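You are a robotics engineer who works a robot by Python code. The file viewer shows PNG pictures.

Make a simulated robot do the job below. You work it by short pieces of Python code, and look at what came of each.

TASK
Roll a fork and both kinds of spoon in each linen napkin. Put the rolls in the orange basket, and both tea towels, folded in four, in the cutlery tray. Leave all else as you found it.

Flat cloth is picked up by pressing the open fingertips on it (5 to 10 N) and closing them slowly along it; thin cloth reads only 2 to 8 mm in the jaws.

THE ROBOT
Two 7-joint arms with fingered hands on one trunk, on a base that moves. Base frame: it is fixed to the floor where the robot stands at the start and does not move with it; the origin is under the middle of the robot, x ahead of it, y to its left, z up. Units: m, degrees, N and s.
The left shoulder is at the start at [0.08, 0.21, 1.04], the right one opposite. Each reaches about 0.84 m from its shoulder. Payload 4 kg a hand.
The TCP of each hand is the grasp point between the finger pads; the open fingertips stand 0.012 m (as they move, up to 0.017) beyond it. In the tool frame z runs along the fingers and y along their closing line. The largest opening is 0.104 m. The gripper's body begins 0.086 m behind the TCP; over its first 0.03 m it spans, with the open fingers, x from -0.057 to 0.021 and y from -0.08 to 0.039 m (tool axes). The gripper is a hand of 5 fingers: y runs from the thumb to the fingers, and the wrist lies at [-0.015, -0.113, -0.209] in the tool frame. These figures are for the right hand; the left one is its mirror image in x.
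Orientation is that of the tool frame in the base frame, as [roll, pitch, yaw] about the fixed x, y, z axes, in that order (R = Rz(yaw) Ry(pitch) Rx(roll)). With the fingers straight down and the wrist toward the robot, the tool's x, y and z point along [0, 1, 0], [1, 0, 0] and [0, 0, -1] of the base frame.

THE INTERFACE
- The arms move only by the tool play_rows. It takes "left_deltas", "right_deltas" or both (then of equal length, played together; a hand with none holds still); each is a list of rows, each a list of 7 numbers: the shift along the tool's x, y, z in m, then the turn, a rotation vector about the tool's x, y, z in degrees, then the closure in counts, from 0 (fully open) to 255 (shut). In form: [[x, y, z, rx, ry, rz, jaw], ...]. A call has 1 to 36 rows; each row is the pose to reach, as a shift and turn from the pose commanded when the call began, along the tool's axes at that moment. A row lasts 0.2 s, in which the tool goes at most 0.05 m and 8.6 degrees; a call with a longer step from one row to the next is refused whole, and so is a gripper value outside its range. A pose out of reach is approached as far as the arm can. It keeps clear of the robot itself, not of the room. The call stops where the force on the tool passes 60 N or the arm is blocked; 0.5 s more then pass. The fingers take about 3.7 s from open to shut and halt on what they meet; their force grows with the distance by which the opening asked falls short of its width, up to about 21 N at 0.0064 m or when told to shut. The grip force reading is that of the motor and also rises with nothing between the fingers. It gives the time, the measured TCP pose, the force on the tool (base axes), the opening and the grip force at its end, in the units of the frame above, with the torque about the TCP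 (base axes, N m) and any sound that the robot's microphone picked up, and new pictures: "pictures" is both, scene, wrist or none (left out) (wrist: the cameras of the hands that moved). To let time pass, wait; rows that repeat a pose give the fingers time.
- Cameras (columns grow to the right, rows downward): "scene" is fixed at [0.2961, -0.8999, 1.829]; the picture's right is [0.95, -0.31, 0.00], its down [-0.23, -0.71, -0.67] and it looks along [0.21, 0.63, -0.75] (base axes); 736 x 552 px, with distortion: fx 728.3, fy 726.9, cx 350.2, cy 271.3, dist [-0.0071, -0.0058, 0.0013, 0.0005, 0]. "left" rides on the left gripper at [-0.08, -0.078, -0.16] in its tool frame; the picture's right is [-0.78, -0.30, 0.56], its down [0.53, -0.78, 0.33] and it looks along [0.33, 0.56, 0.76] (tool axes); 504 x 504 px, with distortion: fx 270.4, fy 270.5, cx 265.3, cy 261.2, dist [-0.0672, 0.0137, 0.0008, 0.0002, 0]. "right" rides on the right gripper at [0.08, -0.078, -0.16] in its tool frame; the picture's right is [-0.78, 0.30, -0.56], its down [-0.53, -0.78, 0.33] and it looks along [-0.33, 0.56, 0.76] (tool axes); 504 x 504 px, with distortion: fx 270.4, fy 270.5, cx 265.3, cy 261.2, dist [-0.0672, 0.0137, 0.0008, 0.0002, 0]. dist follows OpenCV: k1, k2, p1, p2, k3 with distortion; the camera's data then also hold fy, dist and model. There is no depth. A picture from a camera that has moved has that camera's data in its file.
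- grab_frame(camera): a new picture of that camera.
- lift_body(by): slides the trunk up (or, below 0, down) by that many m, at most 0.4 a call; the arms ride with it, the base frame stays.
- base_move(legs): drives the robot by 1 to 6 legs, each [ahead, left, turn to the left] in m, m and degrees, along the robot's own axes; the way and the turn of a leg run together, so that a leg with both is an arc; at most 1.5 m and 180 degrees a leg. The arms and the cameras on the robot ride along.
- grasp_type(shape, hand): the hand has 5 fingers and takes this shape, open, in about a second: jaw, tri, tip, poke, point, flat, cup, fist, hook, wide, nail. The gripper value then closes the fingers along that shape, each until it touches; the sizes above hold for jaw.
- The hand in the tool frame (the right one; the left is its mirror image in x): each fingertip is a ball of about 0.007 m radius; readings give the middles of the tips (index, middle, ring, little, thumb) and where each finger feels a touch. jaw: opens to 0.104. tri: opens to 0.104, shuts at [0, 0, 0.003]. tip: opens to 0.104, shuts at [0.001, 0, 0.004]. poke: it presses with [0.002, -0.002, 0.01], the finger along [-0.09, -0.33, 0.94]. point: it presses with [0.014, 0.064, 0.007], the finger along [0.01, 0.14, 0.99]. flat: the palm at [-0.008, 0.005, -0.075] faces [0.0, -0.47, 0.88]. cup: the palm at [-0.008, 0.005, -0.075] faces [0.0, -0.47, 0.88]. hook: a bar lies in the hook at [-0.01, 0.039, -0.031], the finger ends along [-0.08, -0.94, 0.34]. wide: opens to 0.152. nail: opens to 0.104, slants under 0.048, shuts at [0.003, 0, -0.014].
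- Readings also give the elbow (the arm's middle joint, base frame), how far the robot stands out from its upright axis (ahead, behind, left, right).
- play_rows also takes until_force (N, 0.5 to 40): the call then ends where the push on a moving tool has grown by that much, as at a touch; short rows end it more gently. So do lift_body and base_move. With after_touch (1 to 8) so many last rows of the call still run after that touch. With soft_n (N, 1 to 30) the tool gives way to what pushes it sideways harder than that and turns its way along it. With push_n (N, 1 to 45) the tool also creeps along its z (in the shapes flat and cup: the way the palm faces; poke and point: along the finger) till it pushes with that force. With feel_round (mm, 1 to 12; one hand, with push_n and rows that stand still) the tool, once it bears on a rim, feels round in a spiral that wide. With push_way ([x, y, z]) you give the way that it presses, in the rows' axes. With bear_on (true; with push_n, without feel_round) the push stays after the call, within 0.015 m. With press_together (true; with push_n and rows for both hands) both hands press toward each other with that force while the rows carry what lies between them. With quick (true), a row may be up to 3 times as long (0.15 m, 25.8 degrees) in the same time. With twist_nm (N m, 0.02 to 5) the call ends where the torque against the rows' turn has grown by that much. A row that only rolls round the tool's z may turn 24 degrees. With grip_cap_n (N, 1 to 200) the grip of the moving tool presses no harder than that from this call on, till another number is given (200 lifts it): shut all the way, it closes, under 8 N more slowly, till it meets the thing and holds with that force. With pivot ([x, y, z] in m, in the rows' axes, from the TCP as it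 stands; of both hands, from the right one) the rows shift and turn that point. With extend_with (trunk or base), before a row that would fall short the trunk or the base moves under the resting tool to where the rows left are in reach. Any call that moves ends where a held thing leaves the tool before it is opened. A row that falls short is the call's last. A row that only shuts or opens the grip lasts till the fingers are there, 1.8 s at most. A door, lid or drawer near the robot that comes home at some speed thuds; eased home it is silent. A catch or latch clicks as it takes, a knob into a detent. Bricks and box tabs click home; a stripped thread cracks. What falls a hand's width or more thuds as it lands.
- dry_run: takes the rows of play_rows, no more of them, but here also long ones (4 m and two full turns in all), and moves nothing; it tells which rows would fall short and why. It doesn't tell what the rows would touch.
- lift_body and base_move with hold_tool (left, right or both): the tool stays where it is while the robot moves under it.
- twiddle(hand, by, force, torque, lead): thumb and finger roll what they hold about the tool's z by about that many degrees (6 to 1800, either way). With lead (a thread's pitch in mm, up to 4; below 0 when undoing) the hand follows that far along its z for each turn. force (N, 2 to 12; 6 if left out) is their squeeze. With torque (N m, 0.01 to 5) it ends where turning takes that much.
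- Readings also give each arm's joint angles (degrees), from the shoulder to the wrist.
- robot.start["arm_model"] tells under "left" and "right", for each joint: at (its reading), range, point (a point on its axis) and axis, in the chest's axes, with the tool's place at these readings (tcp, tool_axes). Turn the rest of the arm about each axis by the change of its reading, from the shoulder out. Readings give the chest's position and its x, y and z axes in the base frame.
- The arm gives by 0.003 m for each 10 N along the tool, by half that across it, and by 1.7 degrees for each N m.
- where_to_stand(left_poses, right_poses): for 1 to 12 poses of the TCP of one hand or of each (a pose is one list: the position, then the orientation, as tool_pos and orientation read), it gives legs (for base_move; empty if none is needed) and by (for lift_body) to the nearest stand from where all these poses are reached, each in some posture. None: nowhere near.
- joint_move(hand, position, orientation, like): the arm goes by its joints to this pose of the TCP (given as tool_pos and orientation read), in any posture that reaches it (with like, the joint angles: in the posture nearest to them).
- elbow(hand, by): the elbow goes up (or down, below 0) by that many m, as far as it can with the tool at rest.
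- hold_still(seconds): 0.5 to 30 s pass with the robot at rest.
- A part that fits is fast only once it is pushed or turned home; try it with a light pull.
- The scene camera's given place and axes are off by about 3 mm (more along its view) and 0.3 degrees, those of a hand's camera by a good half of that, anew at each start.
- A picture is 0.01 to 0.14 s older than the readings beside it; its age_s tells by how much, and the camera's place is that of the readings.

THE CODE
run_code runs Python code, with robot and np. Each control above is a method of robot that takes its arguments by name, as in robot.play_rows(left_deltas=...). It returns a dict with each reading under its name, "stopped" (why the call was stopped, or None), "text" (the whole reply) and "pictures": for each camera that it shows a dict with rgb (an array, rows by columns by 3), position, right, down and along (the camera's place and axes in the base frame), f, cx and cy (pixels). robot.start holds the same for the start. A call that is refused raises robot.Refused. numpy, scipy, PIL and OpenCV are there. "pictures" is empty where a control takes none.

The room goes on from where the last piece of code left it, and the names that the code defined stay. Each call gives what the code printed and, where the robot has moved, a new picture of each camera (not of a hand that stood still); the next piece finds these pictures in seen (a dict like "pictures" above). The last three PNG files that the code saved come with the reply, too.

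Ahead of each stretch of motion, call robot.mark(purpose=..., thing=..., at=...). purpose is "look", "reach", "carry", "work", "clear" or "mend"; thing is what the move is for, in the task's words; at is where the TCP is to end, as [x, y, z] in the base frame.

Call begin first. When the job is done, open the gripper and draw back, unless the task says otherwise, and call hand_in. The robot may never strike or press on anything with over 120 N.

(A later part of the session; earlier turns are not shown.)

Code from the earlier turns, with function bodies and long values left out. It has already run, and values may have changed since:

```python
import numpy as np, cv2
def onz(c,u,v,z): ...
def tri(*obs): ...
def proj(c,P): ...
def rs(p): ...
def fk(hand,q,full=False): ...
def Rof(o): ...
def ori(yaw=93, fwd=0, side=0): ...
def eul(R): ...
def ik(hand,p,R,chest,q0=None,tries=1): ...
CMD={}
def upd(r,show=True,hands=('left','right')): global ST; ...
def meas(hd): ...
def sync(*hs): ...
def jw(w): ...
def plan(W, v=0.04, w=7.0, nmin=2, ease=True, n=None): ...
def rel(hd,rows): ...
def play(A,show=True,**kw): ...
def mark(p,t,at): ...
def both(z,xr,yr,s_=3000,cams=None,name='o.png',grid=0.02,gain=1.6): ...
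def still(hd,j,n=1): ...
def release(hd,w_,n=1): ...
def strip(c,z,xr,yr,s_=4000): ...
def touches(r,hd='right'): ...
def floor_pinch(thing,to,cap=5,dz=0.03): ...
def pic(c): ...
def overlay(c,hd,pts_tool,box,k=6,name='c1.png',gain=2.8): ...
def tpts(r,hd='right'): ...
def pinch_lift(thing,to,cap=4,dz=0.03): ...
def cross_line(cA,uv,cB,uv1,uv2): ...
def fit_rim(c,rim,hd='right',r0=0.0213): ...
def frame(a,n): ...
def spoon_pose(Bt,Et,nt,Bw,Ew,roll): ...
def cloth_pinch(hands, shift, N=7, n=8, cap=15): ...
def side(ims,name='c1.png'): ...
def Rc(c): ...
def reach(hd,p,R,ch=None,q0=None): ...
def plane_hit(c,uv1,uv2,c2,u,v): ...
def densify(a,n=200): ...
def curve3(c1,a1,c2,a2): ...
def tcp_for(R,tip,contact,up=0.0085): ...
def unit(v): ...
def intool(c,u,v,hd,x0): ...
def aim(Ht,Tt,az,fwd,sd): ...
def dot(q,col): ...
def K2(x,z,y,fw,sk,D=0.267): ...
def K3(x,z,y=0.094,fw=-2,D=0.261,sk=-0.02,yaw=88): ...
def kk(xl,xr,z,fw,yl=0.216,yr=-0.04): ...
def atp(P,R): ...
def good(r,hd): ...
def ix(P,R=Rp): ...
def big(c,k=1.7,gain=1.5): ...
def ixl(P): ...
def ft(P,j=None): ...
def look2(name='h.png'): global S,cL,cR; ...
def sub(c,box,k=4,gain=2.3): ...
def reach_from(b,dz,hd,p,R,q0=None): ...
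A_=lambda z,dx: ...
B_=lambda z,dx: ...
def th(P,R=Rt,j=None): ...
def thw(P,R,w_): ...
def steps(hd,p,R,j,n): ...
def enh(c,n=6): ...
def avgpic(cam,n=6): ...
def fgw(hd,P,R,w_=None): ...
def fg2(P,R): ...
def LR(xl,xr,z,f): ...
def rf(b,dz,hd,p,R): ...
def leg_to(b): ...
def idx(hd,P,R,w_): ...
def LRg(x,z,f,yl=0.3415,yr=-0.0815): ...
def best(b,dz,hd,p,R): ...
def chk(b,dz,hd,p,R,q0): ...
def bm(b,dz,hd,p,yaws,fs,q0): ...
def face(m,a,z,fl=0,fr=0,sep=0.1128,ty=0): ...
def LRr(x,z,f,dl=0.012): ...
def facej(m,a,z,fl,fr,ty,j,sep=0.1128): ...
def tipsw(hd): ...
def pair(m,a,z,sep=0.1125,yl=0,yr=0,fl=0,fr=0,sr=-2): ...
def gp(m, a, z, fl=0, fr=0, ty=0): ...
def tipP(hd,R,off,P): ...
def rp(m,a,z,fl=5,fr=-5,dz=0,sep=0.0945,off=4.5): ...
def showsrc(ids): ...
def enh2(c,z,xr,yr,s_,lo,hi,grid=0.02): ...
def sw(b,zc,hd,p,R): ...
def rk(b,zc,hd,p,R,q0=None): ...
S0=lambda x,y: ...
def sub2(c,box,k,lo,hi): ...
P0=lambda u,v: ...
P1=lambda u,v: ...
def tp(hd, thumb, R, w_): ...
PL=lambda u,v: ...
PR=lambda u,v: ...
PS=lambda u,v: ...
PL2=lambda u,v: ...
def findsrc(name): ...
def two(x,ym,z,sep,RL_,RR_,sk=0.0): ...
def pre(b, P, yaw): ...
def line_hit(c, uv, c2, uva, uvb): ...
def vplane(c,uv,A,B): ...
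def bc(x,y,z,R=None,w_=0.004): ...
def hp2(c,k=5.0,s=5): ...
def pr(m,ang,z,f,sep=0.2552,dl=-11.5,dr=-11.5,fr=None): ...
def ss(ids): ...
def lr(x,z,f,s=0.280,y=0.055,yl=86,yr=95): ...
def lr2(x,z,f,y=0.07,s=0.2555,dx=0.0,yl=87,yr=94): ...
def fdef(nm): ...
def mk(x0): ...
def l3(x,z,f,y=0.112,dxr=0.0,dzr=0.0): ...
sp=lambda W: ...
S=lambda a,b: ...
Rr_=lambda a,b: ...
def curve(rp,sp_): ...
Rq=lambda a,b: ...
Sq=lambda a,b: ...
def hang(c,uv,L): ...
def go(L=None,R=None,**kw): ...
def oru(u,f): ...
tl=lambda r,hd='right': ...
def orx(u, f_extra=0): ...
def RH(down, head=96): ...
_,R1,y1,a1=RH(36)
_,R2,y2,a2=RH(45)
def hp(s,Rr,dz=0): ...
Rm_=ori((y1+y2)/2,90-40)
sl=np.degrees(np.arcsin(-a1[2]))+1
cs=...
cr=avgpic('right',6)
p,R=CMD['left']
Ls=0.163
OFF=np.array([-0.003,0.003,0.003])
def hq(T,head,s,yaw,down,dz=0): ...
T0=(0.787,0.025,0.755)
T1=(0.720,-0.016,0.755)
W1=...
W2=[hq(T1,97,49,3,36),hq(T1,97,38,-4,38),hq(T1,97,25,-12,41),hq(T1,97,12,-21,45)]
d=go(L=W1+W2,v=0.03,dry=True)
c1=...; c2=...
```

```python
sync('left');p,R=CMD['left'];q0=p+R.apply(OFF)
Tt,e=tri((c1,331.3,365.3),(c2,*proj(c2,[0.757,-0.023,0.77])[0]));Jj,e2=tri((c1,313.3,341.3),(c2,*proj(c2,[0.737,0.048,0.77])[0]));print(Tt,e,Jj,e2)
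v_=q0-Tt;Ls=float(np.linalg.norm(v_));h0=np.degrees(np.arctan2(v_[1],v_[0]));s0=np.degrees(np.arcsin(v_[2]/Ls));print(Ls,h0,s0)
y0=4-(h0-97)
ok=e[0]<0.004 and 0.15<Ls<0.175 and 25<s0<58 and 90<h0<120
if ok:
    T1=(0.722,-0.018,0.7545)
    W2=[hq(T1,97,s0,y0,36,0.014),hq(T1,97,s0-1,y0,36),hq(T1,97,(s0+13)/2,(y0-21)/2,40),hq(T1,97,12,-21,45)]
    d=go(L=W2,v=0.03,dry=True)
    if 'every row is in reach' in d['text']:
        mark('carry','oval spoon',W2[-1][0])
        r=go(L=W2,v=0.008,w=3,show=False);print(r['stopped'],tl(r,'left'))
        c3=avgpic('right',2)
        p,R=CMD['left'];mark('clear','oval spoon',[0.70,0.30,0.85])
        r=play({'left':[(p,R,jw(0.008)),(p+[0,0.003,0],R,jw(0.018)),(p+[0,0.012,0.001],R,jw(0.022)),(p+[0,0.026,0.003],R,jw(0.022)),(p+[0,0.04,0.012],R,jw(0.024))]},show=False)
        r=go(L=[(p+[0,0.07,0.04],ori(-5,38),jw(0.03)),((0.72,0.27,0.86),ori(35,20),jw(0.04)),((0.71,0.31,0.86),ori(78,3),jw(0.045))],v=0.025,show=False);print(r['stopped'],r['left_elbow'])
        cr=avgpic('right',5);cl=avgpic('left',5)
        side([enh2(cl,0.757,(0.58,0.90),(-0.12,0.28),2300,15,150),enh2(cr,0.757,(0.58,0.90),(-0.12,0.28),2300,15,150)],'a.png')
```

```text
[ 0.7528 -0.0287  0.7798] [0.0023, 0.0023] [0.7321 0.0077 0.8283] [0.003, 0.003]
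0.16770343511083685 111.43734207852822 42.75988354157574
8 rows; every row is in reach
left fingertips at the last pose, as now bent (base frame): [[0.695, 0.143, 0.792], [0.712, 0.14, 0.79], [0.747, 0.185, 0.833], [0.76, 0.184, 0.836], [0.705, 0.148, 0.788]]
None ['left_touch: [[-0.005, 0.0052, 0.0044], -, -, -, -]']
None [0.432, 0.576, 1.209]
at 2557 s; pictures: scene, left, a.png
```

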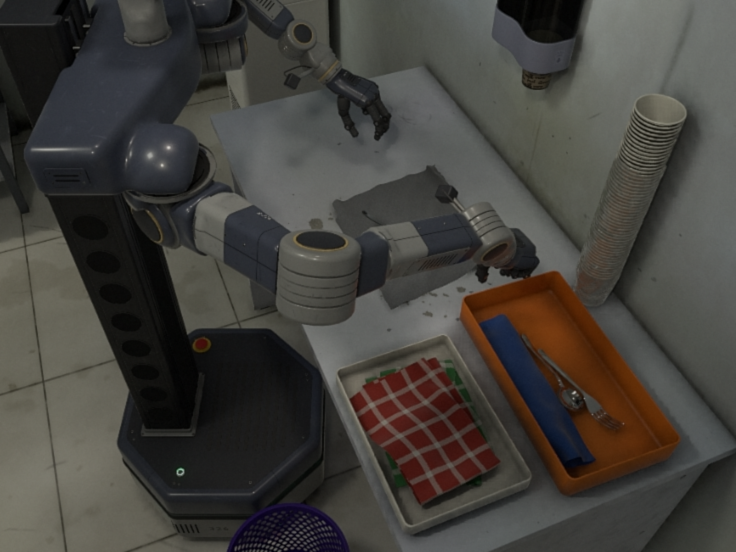

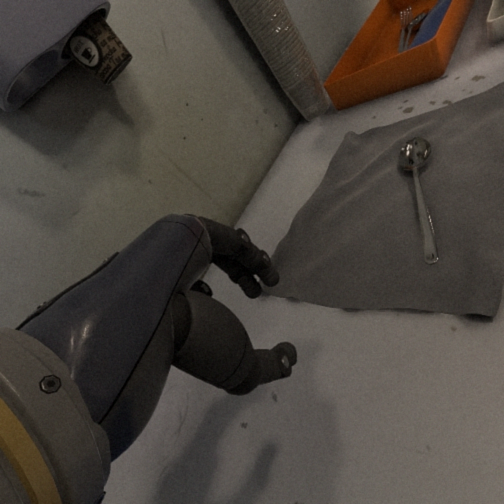

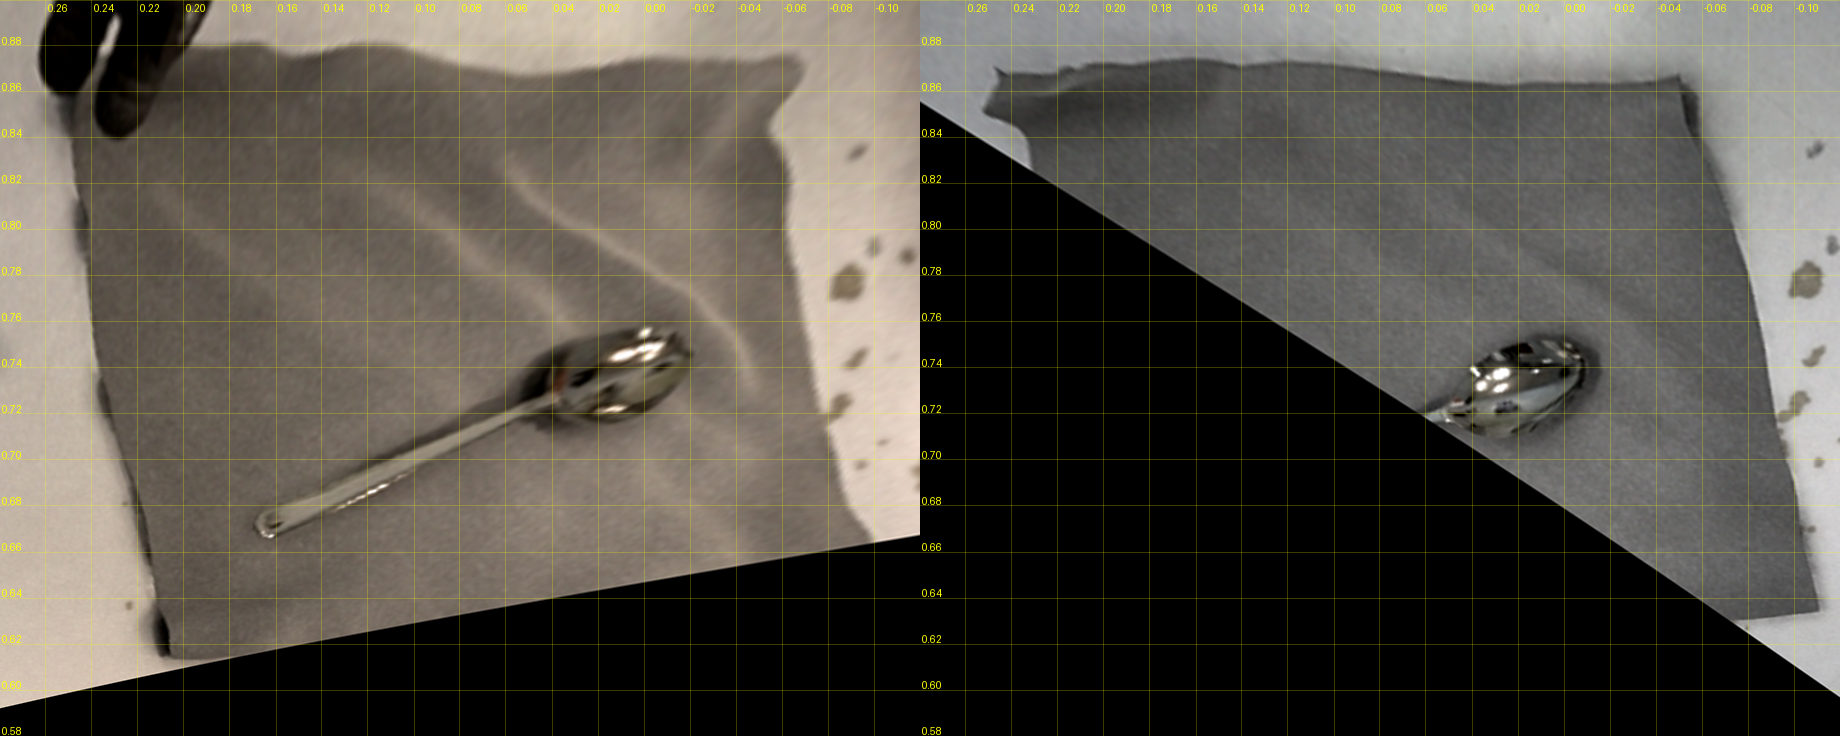

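```python
sync()
RL=ori(90,9);w_=0.04
Lw=[thw((0.672,0.20,0.815),ori(86,7),w_),thw((0.667,0.130,0.785),RL,w_),thw((0.668,0.125,0.7615),RL,w_)]
Rw=[((0.855,-0.33,0.85),ori(103,2,0),jw(0.018)),((0.872,-0.372,0.815),ori(103,1,0),jw(0.016)),((0.874,-0.378,0.805),ori(103,1,0),jw(0.016))]
Lp=[thw((0.7035,0.127,0.7615),RL,w_)]
d=go(L=Lw+Lp,R=Rw,v=0.03,dry=True)
if 'every row is in reach' in d['text']:
    mark('work','oval spoon',Lp[0][0])
    r=go(L=Lw,R=Rw,v=0.018,show=False);print(r['stopped'],tipsw('left'))
    r=go(L=Lp,v=0.005,show=False)
    mark('clear','oval spoon',[0.70,0.29,0.85])
    r=go(L=[thw((0.699,0.128,0.775),RL,w_),thw((0.69,0.16,0.81),RL,w_),((0.70,0.29,0.85),ori(82,3),jw(0.045))],v=0.022,show=False)
cr=avgpic('right',6);cl=avgpic('left',4);cs=avgpic('scene',8)
side([enh2(cl,0.757,(0.58,0.90),(-0.12,0.28),2000,15,150),sub2(cs,(505,300,635,440),6,15,170)],'a.png')
side([sub2(cr,(60,160,380,420),4,8,120)],'b.png')
```

```text
12 rows; left hand would fall short: row 1, 2, 3, 4, 5, 6, 7, 8, 9, 10, 11, 12 (row 1: the arm would meet the robot's body; short by 0.005 m and 3.0 degrees; another posture of the arm reaches the last pose; with extend_with the robot looks for a place from which the rows are in reach)
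left fingertips at the last pose, as now bent (base frame): [[0.758, 0.118, 0.769], [0.758, 0.136, 0.769], [0.714, 0.152, 0.822], [0.712, 0.163, 0.829], [0.702, 0.127, 0.761]]
right fingertips at the last pose, as now bent (base frame): [[0.891, -0.367, 0.802], [0.895, -0.383, 0.801], [0.871, -0.405, 0.86], [0.873, -0.417, 0.867], [0.853, -0.383, 0.802]]
at 2557 s; pictures: scene, a.png, b.png
```

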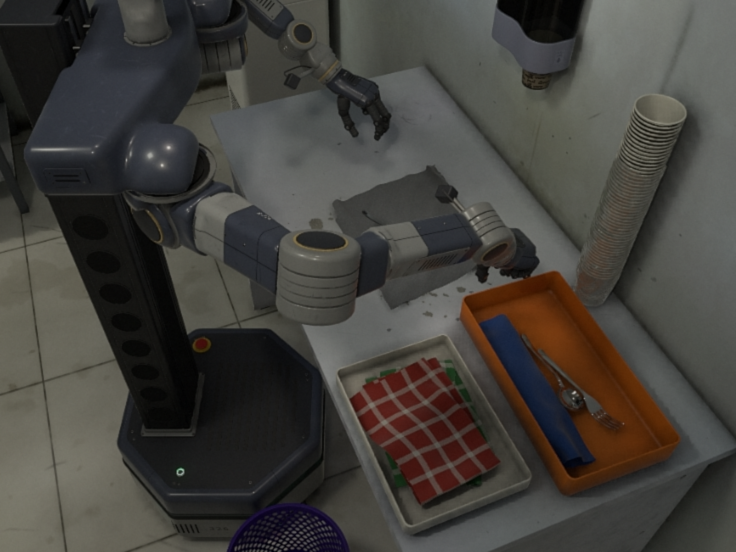

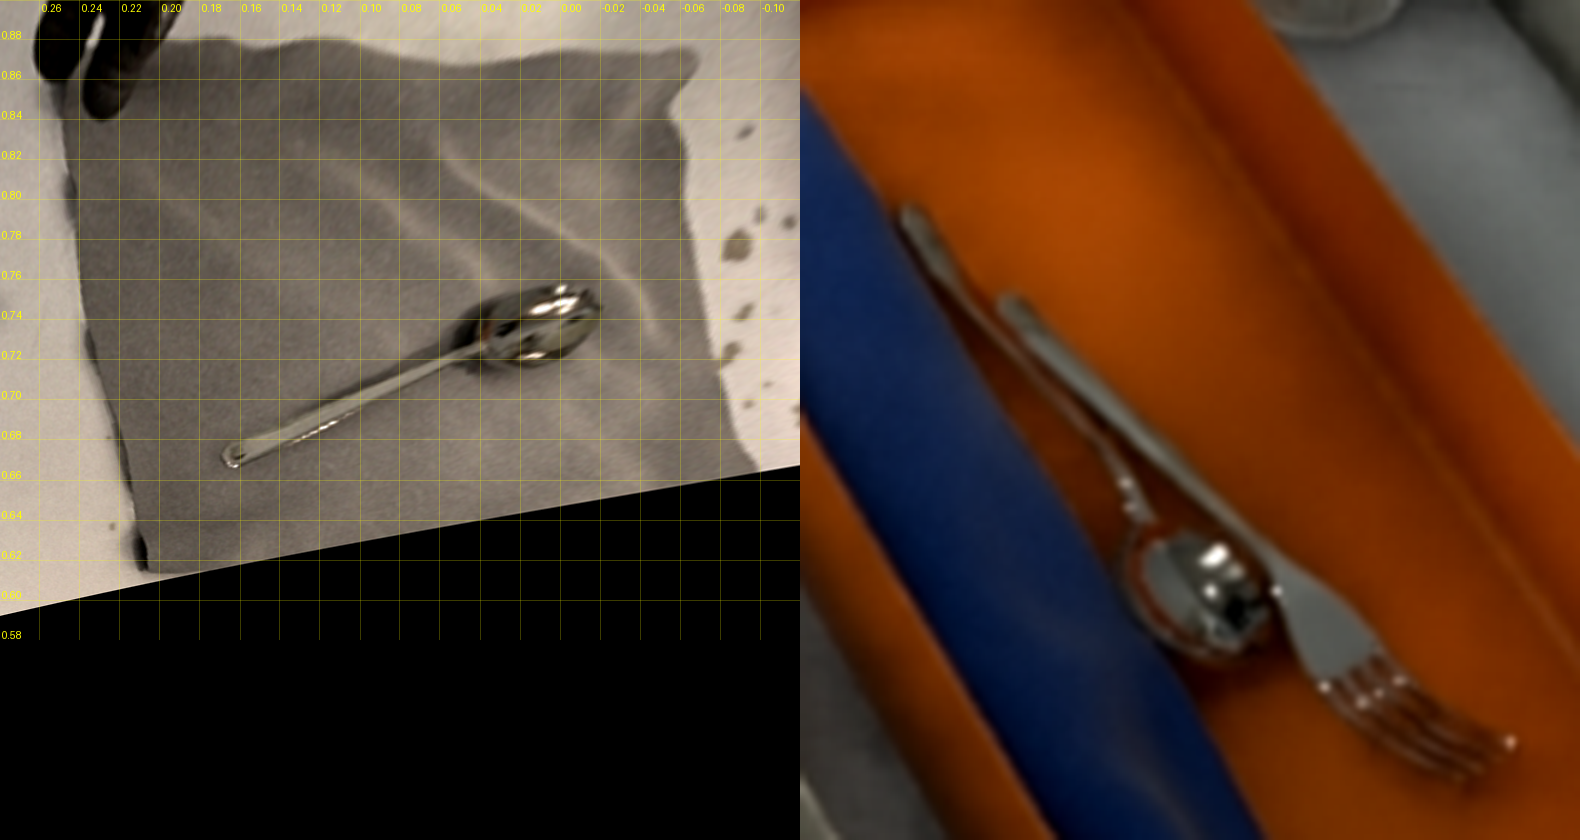

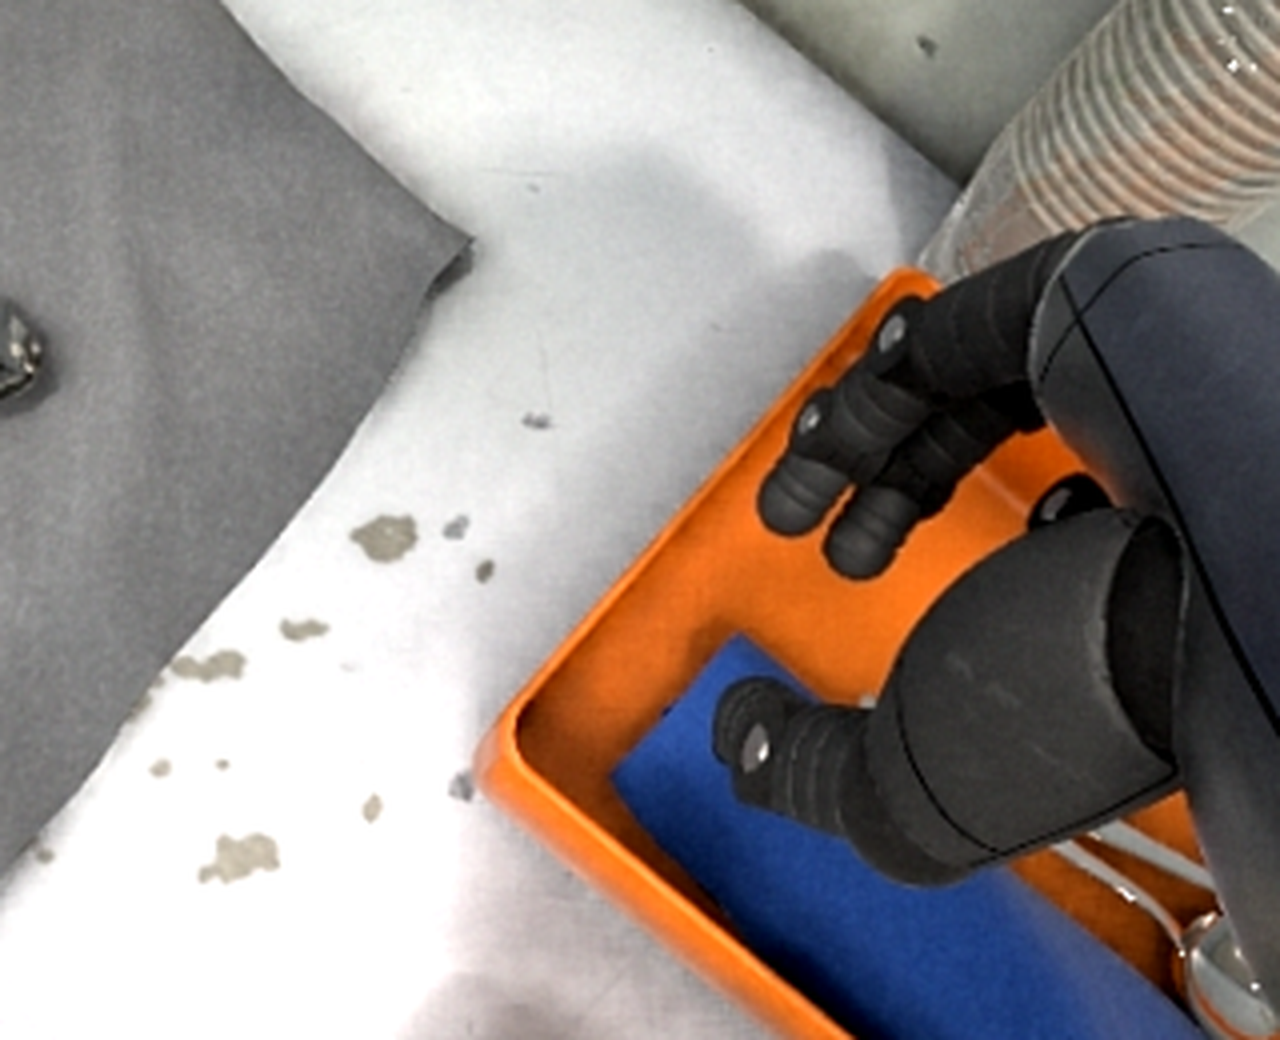

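```python
mark('reach','oval spoon',Lw[-1][0])
r=robot.elbow(hand='left',by=-0.2);upd(r,False);sync();print(r['stopped'],r['left_elbow'],r['left_tool_pos'],r['left_orientation'] if 'left_orientation' in r else '')
d=go(L=Lw+Lp,R=Rw,v=0.03,dry=True)
if 'every row is in reach' in d['text']:
    r=go(L=Lw,R=Rw,v=0.018,show=False);print(r['stopped'],tipsw('left'))
    mark('work','oval spoon',Lp[0][0])
    r=go(L=Lp,v=0.005,show=False)
    mark('clear','oval spoon',[0.70,0.29,0.85])
    r=go(L=[thw((0.699,0.128,0.775),RL,w_),thw((0.69,0.16,0.81),RL,w_),((0.70,0.29,0.85),ori(82,3),jw(0.045))],v=0.022,show=False);print(r['stopped'],r['left_elbow'])
    cr=avgpic('right',6);cl=avgpic('left',4);cs=avgpic('scene',8)
    side([enh2(cl,0.757,(0.58,0.90),(-0.12,0.28),2000,15,150),sub2(cs,(505,300,635,440),6,15,170)],'a.png')
    side([sub2(cr,(60,160,380,420),4,8,120)],'b.png')
```

```text
None [0.42, 0.579, 1.192] [0.7197, 0.2841, 0.8595] [165.0, 1.4, 48.1]
12 rows; left hand would fall short: row 1, 2, 3, 4, 5, 6, 7, 8, 9, 10, 11, 12 (row 1: the arm would meet the robot's body; short by 0.003 m and 2.0 degrees; another posture of the arm reaches the last pose; with extend_with the robot looks for a place from which the rows are in reach)
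left fingertips at the last pose, as now bent (base frame): [[0.758, 0.118, 0.769], [0.758, 0.136, 0.769], [0.714, 0.152, 0.822], [0.712, 0.163, 0.829], [0.701, 0.127, 0.761]]
right fingertips at the last pose, as now bent (base frame): [[0.891, -0.367, 0.802], [0.894, -0.383, 0.801], [0.871, -0.405, 0.86], [0.872, -0.417, 0.867], [0.852, -0.383, 0.802]]
at 2558 s; pictures: scene
```

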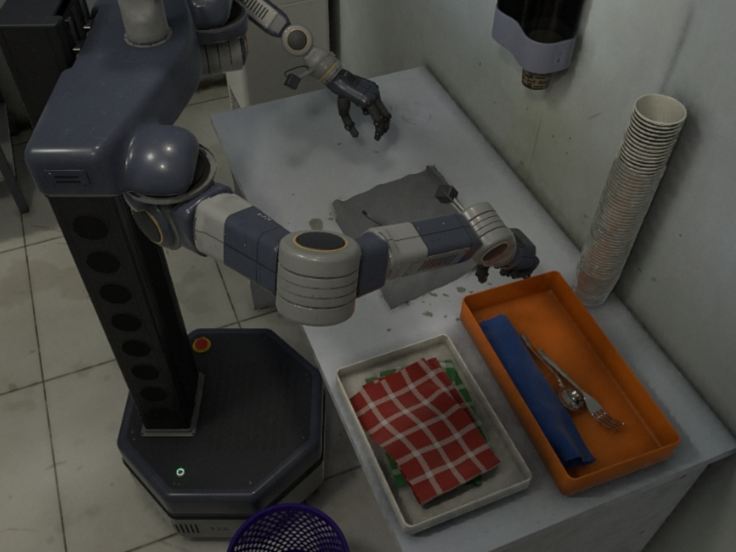

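```python
am=robot.start['arm_model']
def ats(a):
    js=a['joints'] if isinstance(a,dict) and 'joints' in a else a
    try: return [j['at'] for j in js],[j['range'] for j in js]
    except Exception: return a,None
aL,rg=ats(am['left']);aR,_=ats(am['right']);print(aL,aR,rg)
kq=[k for k in r if 'joint' in k];print({k:r[k] for k in kq})
sg=np.sign(np.array(aL,float)*np.array(aR,float));print(sg)
if np.all(np.abs(np.abs(aL)-np.abs(aR))<3) and np.all(sg!=0):
    like=(sg*np.array([31,65,-95,90,33,-55,62])).tolist();print(like)
    Rn=ori(84,6)
    try:
        r=robot.joint_move(hand='left',position=[0.70,0.27,0.875],orientation=[float(x) for x in Rn.as_euler('xyz',degrees=True)],like=like);upd(r,False);sync()
        print(r['stopped'],r['left_elbow'],r['left_tool_pos'],{k:r[k] for k in kq})
    except robot.Refused as e: print('refused',e)
    d=go(L=Lw+Lp,R=Rw,v=0.03,dry=True)
    if 'every row is in reach' in d['text']:
        r=go(L=Lw,R=Rw,v=0.018,show=False);print(r['stopped'],tipsw('left'))
        mark('work','oval spoon',Lp[0][0])
        r=go(L=Lp,v=0.005,show=False)
        mark('clear','oval spoon',[0.70,0.29,0.85])
        r=go(L=[thw((0.699,0.128,0.775),RL,w_),thw((0.69,0.16,0.81),RL,w_),((0.70,0.29,0.85),ori(82,3),jw(0.045))],v=0.022,show=False);print(r['stopped'],r['left_elbow'])
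        cr=avgpic('right',6);cl=avgpic('left',4);cs=avgpic('scene',8)
        side([enh2(cl,0.757,(0.58,0.90),(-0.12,0.28),2000,15,150),sub2(cs,(505,300,635,440),6,15,170)],'a.png')
        side([sub2(cr,(60,160,380,420),4,8,120)],'b.png')
```

```text
{'at': [-46.72, 83.61, 47.57, 85.39, -58.83, -97.98, -23.3], 'range': [[-107.0, 107.0], [-66.0, 124.0], [-147.0, 147.0], [2.0, 147.0], [-164.0, 164.0], [-115.0, 115.0], [-172.0, 172.0]], 'point': [[0.0772, 0.2116, 0.07], [0.0774, 0.2115, 0.0], [0.1387, 0.1463, -0.0098], [0.2701, -0.0147, -0.046], [0.3189, 0.0382, 0.0206], [0.4495, 0.1182, 0.1554], [0.4918, 0.1182, 0.0997]], 'axis': [[-0.0025, 0.0014, 1.0], [-0.7281, -0.6855, -0.0009], [-0.6815, 0.7237, 0.1086], [-0.4368, -0.5213, 0.7331], [-0.6401, -0.3925, -0.6605], [0.3148, -0.9182, 0.2406], [-0.6052, 0.0011, 0.796]], 'slides': [False, False, False, False, False, False, False], 'tcp': [0.5638, 0.1029, -0.0533], 'tool_axes': [[0.0, 1.0, -0.0014], [1.0, 0.0, 0.0043], [0.0043, -0.0014, -1.0]]} {'at': [68.49, 89.46, -53.94, 114.03, 78.21, -96.21, 40.4], 'range': [[-107.0, 107.0], [-66.0, 124.0], [-147.0, 147.0], [2.0, 147.0], [-164.0, 164.0], [-115.0, 115.0], [-172.0, 172.0]], 'point': [[0.0772, -0.2084, 0.0706], [0.0774, -0.2085, 0.0006], [0.1104, -0.2923, -0.0001], [0.1723, -0.4935, -0.0134], [0.2111, -0.4169, 0.034], [0.3209, -0.2852, 0.1445], [0.3632, -0.2853, 0.0887]], 'axis': [[0.0025, -0.0014, -1.0], [-0.9304, -0.3666, -0.0018], [0.3666, -0.9303, -0.0072], [-0.5469, -0.2218, 0.8073], [0.5381, 0.6456, 0.5419], [0.5161, -0.7606, 0.3938], [0.6043, -0.0025, -0.7967]], 'slides': [False, False, False, False, False, False, False], 'tcp': [0.435, -0.2708, -0.0644], 'tool_axes': [[0.0003, 1.0, -0.0029], [1.0, -0.0003, 0.0032], [0.0032, -0.0029, -1.0]]} None
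{'left_joint angles': [106.3, 100.1, -123.6, 125.5, 116.9, -6.3, -40.0], 'right_joint angles': [41.0, 103.4, -112.6, 81.2, -55.9, 35.4, 172.1]}
Traceback (most recent call last):
  File "code888", line 8, in <module>
    sg=np.sign(np.array(aL,float)*np.array(aR,float));print(sg)
               ~~~~~~~~^^^^^^^^^^
TypeError: float() argument must be a string or a real number, not 'dict'
at 2558 s; pictures: none, as the robot has not moved
```

```python
eul=lambda R_:[float(x) for x in R_.as_euler('xyz',degrees=True)]
mark('reach','fork',[0.874,-0.378,0.805])
r=go(R=[((0.78,-0.29,0.915),ori(100,6),jw(0.02)),((0.68,-0.29,0.94),ori(95,10),jw(0.02))],v=0.03,show=False);print(r['stopped'])
for hd,pos,Rn,like in [('right',[0.71,-0.30,0.93],ori(98,8),[35,65,-92,95,33,-58,60]),('left',[0.70,0.27,0.875],ori(84,6),[45,55,-85,115,35,-55,55])]:
    if hd=='left':mark('reach','oval spoon',Lw[-1][0])
    try:
        r=robot.joint_move(hand=hd,position=pos,orientation=eul(Rn),like=like);upd(r,False);sync()
        print(hd,r['stopped'],r[hd+'_elbow'],r[hd+'_tool_pos'],r[hd+'_joint angles'])
    except robot.Refused as e: print('refused',hd,e)
Rw=[((0.80,-0.335,0.885),ori(101,4,0),jw(0.018)),((0.865,-0.37,0.835),ori(103,1,0),jw(0.016)),((0.874,-0.378,0.805),ori(103,1,0),jw(0.016))]
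d=go(L=Lw+Lp,R=Rw,v=0.03,dry=True)
if 'every row is in reach' in d['text']:
    r=go(L=Lw,R=Rw,v=0.02,show=False);print(r['stopped'],tipsw('left'))
    mark('work','oval spoon',Lp[0][0])
    r=go(L=Lp,v=0.005,show=False)
    mark('clear','oval spoon',[0.70,0.29,0.85])
    r=go(L=[thw((0.699,0.128,0.775),RL,w_),thw((0.69,0.16,0.81),RL,w_),((0.70,0.29,0.85),ori(82,3),jw(0.045))],v=0.022,show=False);print(r['stopped'],r['left_elbow'],r['right_joint angles'])
    cr=avgpic('right',6);cl=avgpic('left',4);cs=avgpic('scene',8)
    side([enh2(cl,0.757,(0.58,0.90),(-0.12,0.28),2000,15,150),sub2(cs,(505,300,635,440),6,15,170)],'a.png')
    side([sub2(cr,(60,160,380,420),4,8,120)],'b.png')
```

```text
None
right None [0.28, -0.413, 1.107] [0.71, -0.3003, 0.93] [71.0, 85.7, -88.1, 100.5, 83.4, -47.5, 4.0]
left None [0.426, 0.558, 1.003] [0.6999, 0.2703, 0.8758] [104.3, 63.8, -106.8, 143.3, 27.1, -74.5, 53.6]
11 rows; every row is in reach
left fingertips at the last pose, as now bent (base frame): [[0.758, 0.118, 0.768], [0.758, 0.136, 0.768], [0.714, 0.152, 0.821], [0.712, 0.163, 0.827], [0.701, 0.127, 0.76]]
right fingertips at the last pose, as now bent (base frame): [[0.889, -0.367, 0.801], [0.893, -0.383, 0.801], [0.872, -0.404, 0.86], [0.873, -0.415, 0.867], [0.856, -0.382, 0.802]]
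None [[0.7206, 0.1163, 0.7681], [0.7205, 0.1335, 0.768], [0.6661, 0.1244, 0.7605]]
None [0.422, 0.58, 1.069] [30.3, 75.4, -81.2, 30.1, 99.5, -50.8, -41.8]
at 2574 s; pictures: scene, right, left, a.png, b.png
```

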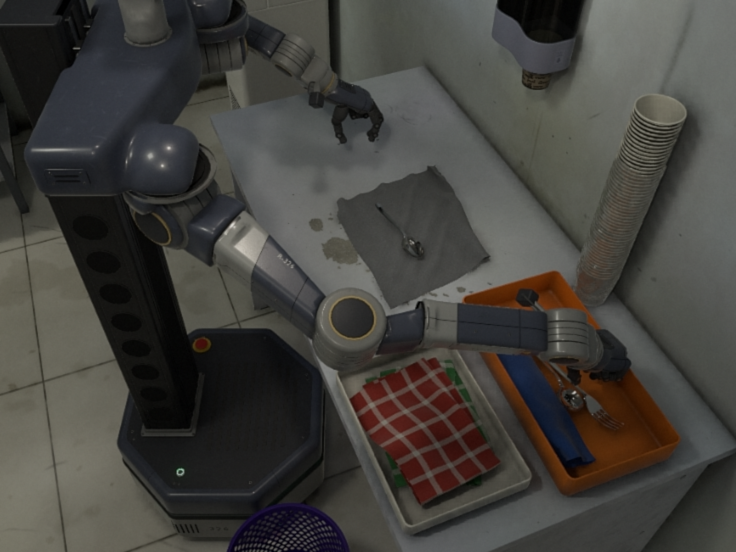

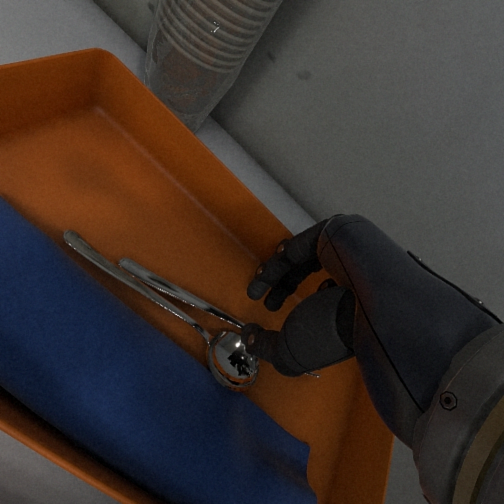

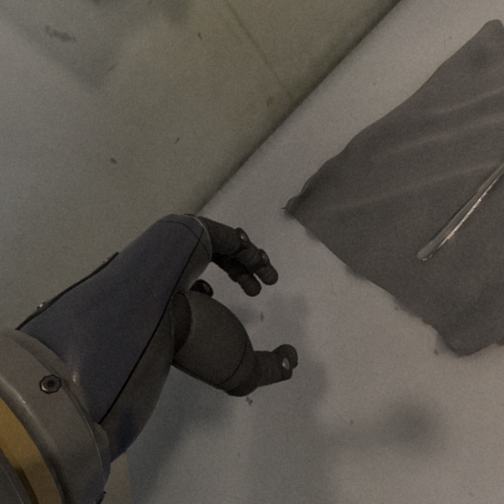

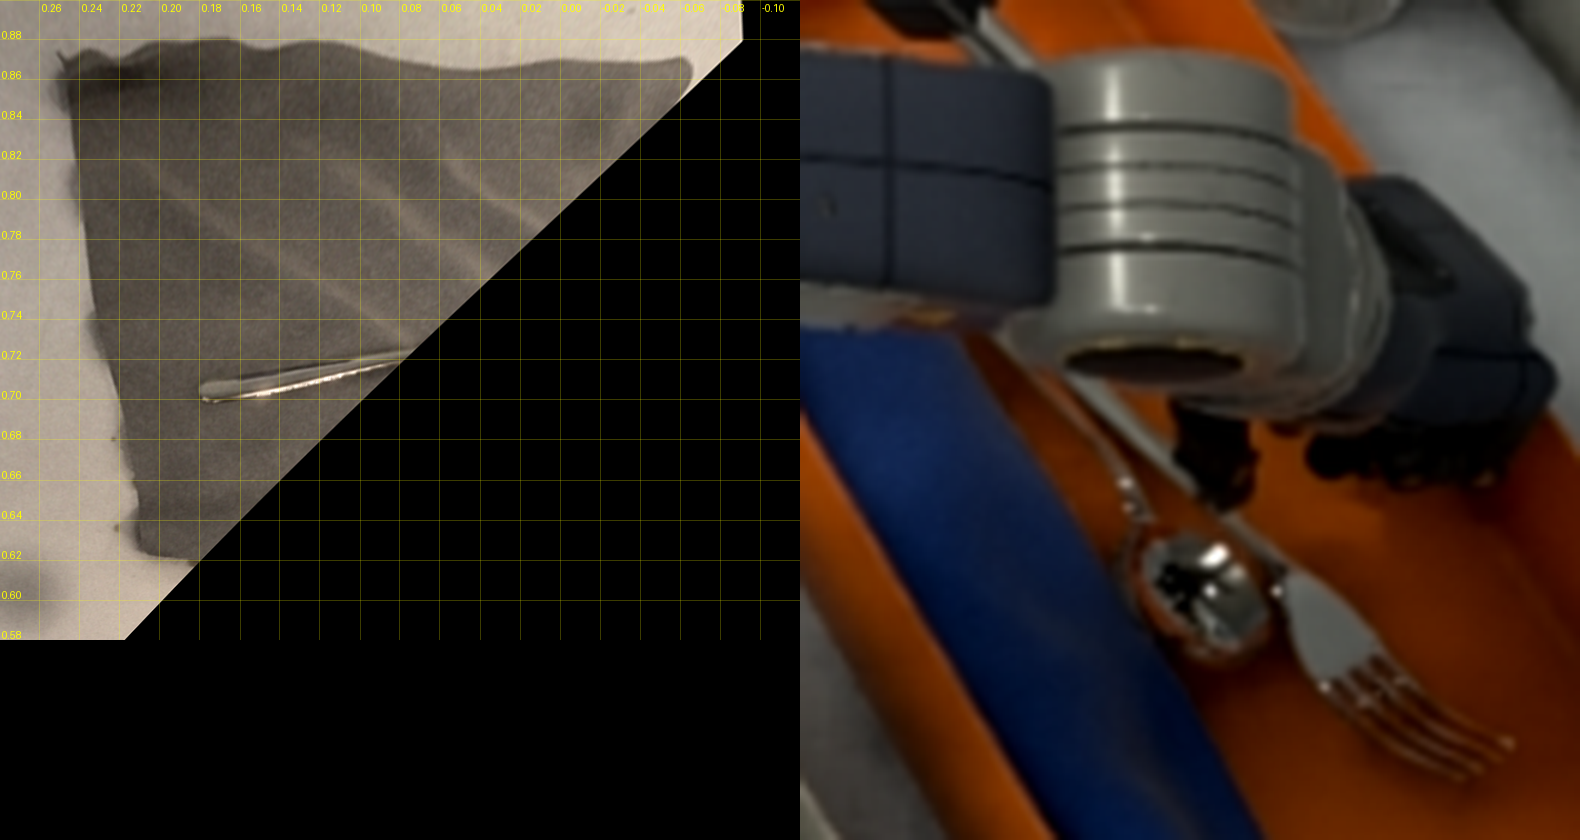

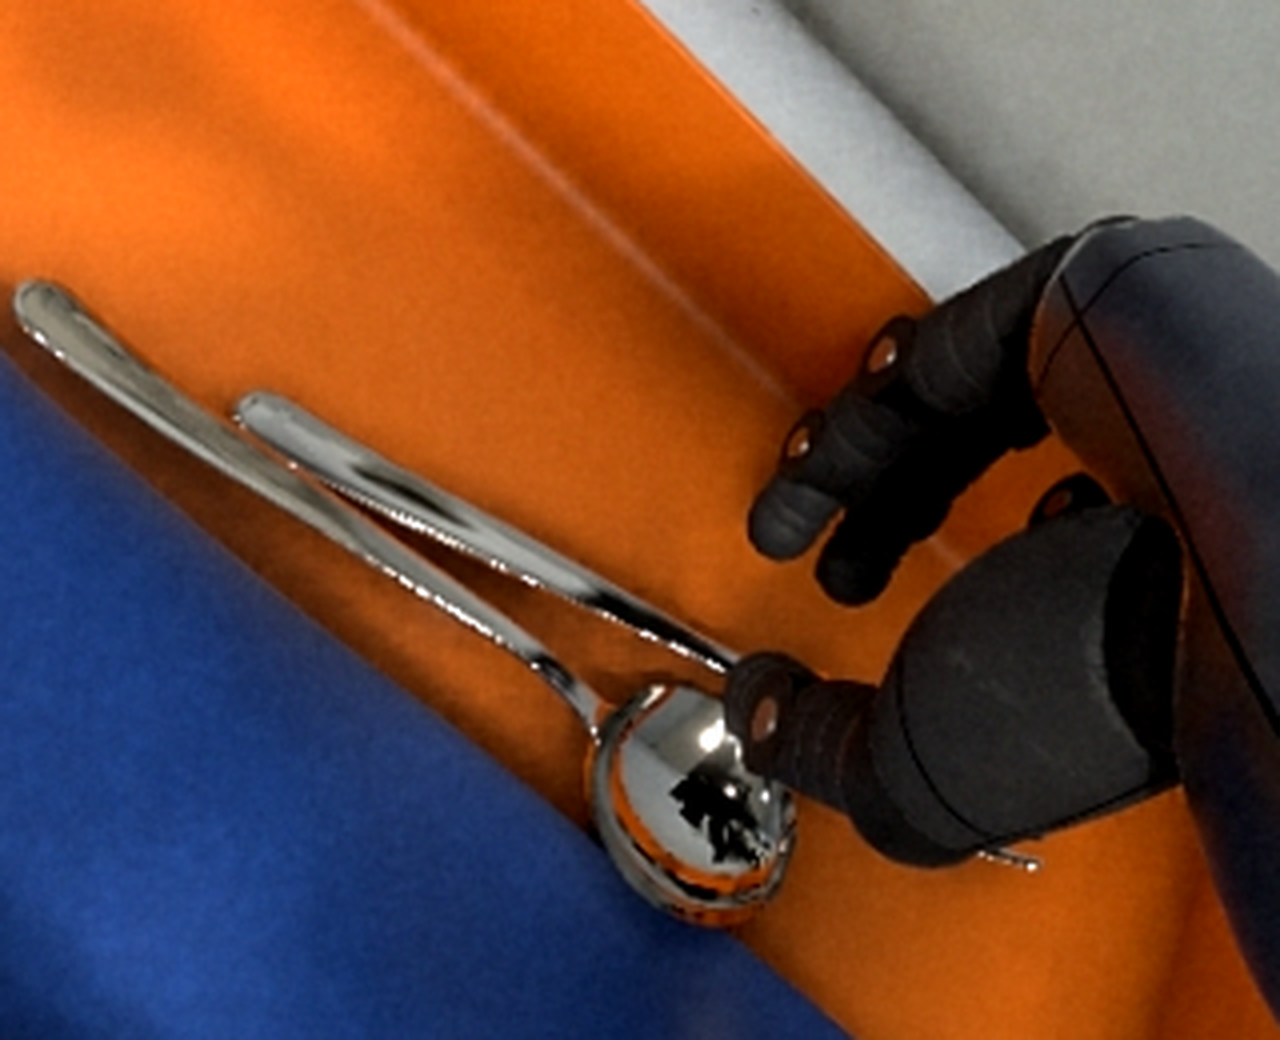

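```python
sync('right')
RS=ori(103,6)
W1=[bc(0.870,-0.42,0.797),bc(0.866,-0.446,0.782),bc(0.866,-0.447,0.7625)];W2=[bc(0.895,-0.440,0.7625)]
Rg=ori(108,4)
W3=[bc(0.892,-0.439,0.78),((0.886,-0.405,0.797),Rg,jw(0.014)),((0.885,-0.385,0.792),Rg,jw(0.016))]
d=go(R=W1+W2+W3,v=0.012,dry=True)
if 'every row is in reach' in d['text']:
    mark('work','fork',W2[0][0])
    r=go(R=W1,v=0.013,show=False,grip_cap_n=8);print(r['stopped'],r['right_contact_force'],tl(r))
    r=go(R=W2,v=0.005,show=False);print(r['stopped'],r['right_contact_force'])
    mark('reach','fork',W3[-1][0])
    r=go(R=W3,v=0.014,show=False)
    cr=avgpic('right',6);cs2=avgpic('scene',8)
    side([sub2(cr,(60,180,380,420),4,8,120),sub2(cs2,(525,320,645,440),6,15,170)],'a.png')
```

```text
19 rows; right hand would fall short: row 10, 11, 12, 13, 14 (row 10: joint 4 at its end (1 is at the shoulder); short by 0.007 m and 0.0 degrees; another posture of the arm reaches the last pose; with extend_with the robot looks for a place from which the rows are in reach)
right fingertips at the last pose, as now bent (base frame): [[0.897, -0.372, 0.789], [0.902, -0.389, 0.79], [0.882, -0.412, 0.847], [0.884, -0.423, 0.854], [0.87, -0.39, 0.788]]
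at 2574 s; pictures: scene
```

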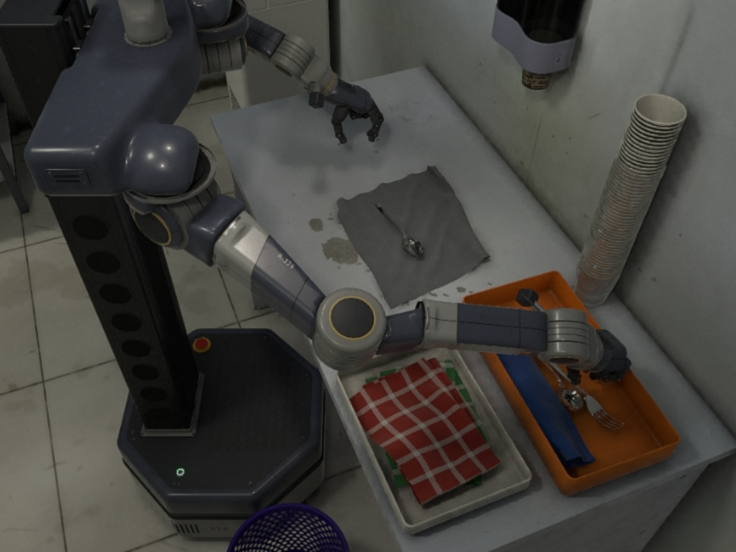

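```python
for yw,tf in [(88,9),(80,12),(74,14)]:
    RS=ori(yw,tf);zz=0.7622+max(0,0.018*np.sin(np.radians(tf))-0.002)
    W1=[bc(0.870,-0.42,0.797,ori((103+yw)/2,tf/2)),bc(0.866,-0.446,0.782),bc(0.866,-0.447,zz)];W2=[bc(0.894,-0.441,zz)]
    W3=[bc(0.891,-0.439,0.78),((0.886,-0.405,0.797),ori(100,6),jw(0.014)),((0.885,-0.385,0.792),Rg,jw(0.016))]
    d=go(R=W1+W2+W3,v=0.012,dry=True)
    if 'every row is in reach' in d['text']:break
else: yw=None
if yw:
    mark('work','fork',W2[0][0])
    r=go(R=W1,v=0.013,show=False,grip_cap_n=8);print(r['stopped'],r['right_contact_force'],tl(r))
    r=go(R=W2,v=0.005,show=False);print(r['stopped'],r['right_contact_force'])
    mark('reach','fork',W3[-1][0])
    r=go(R=W3,v=0.014,show=False)
    cr=avgpic('right',6);cs2=avgpic('scene',8)
    side([sub2(cr,(60,180,380,420),4,8,120),sub2(cs2,(525,320,645,440),6,15,170)],'a.png')
```

```text
18 rows; every row is in reach
right fingertips at the last pose, as now bent (base frame): [[0.897, -0.372, 0.789], [0.902, -0.389, 0.79], [0.882, -0.412, 0.847], [0.884, -0.423, 0.854], [0.87, -0.39, 0.788]]
None [-2.7, 1.5, 4.3] ['right_touch: [-, -, -, -, [0.0044, -0.0139, 0.0126]]']
None [-4.7, 0.4, 4.9]
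at 2580 s; pictures: scene, right, a.png
```

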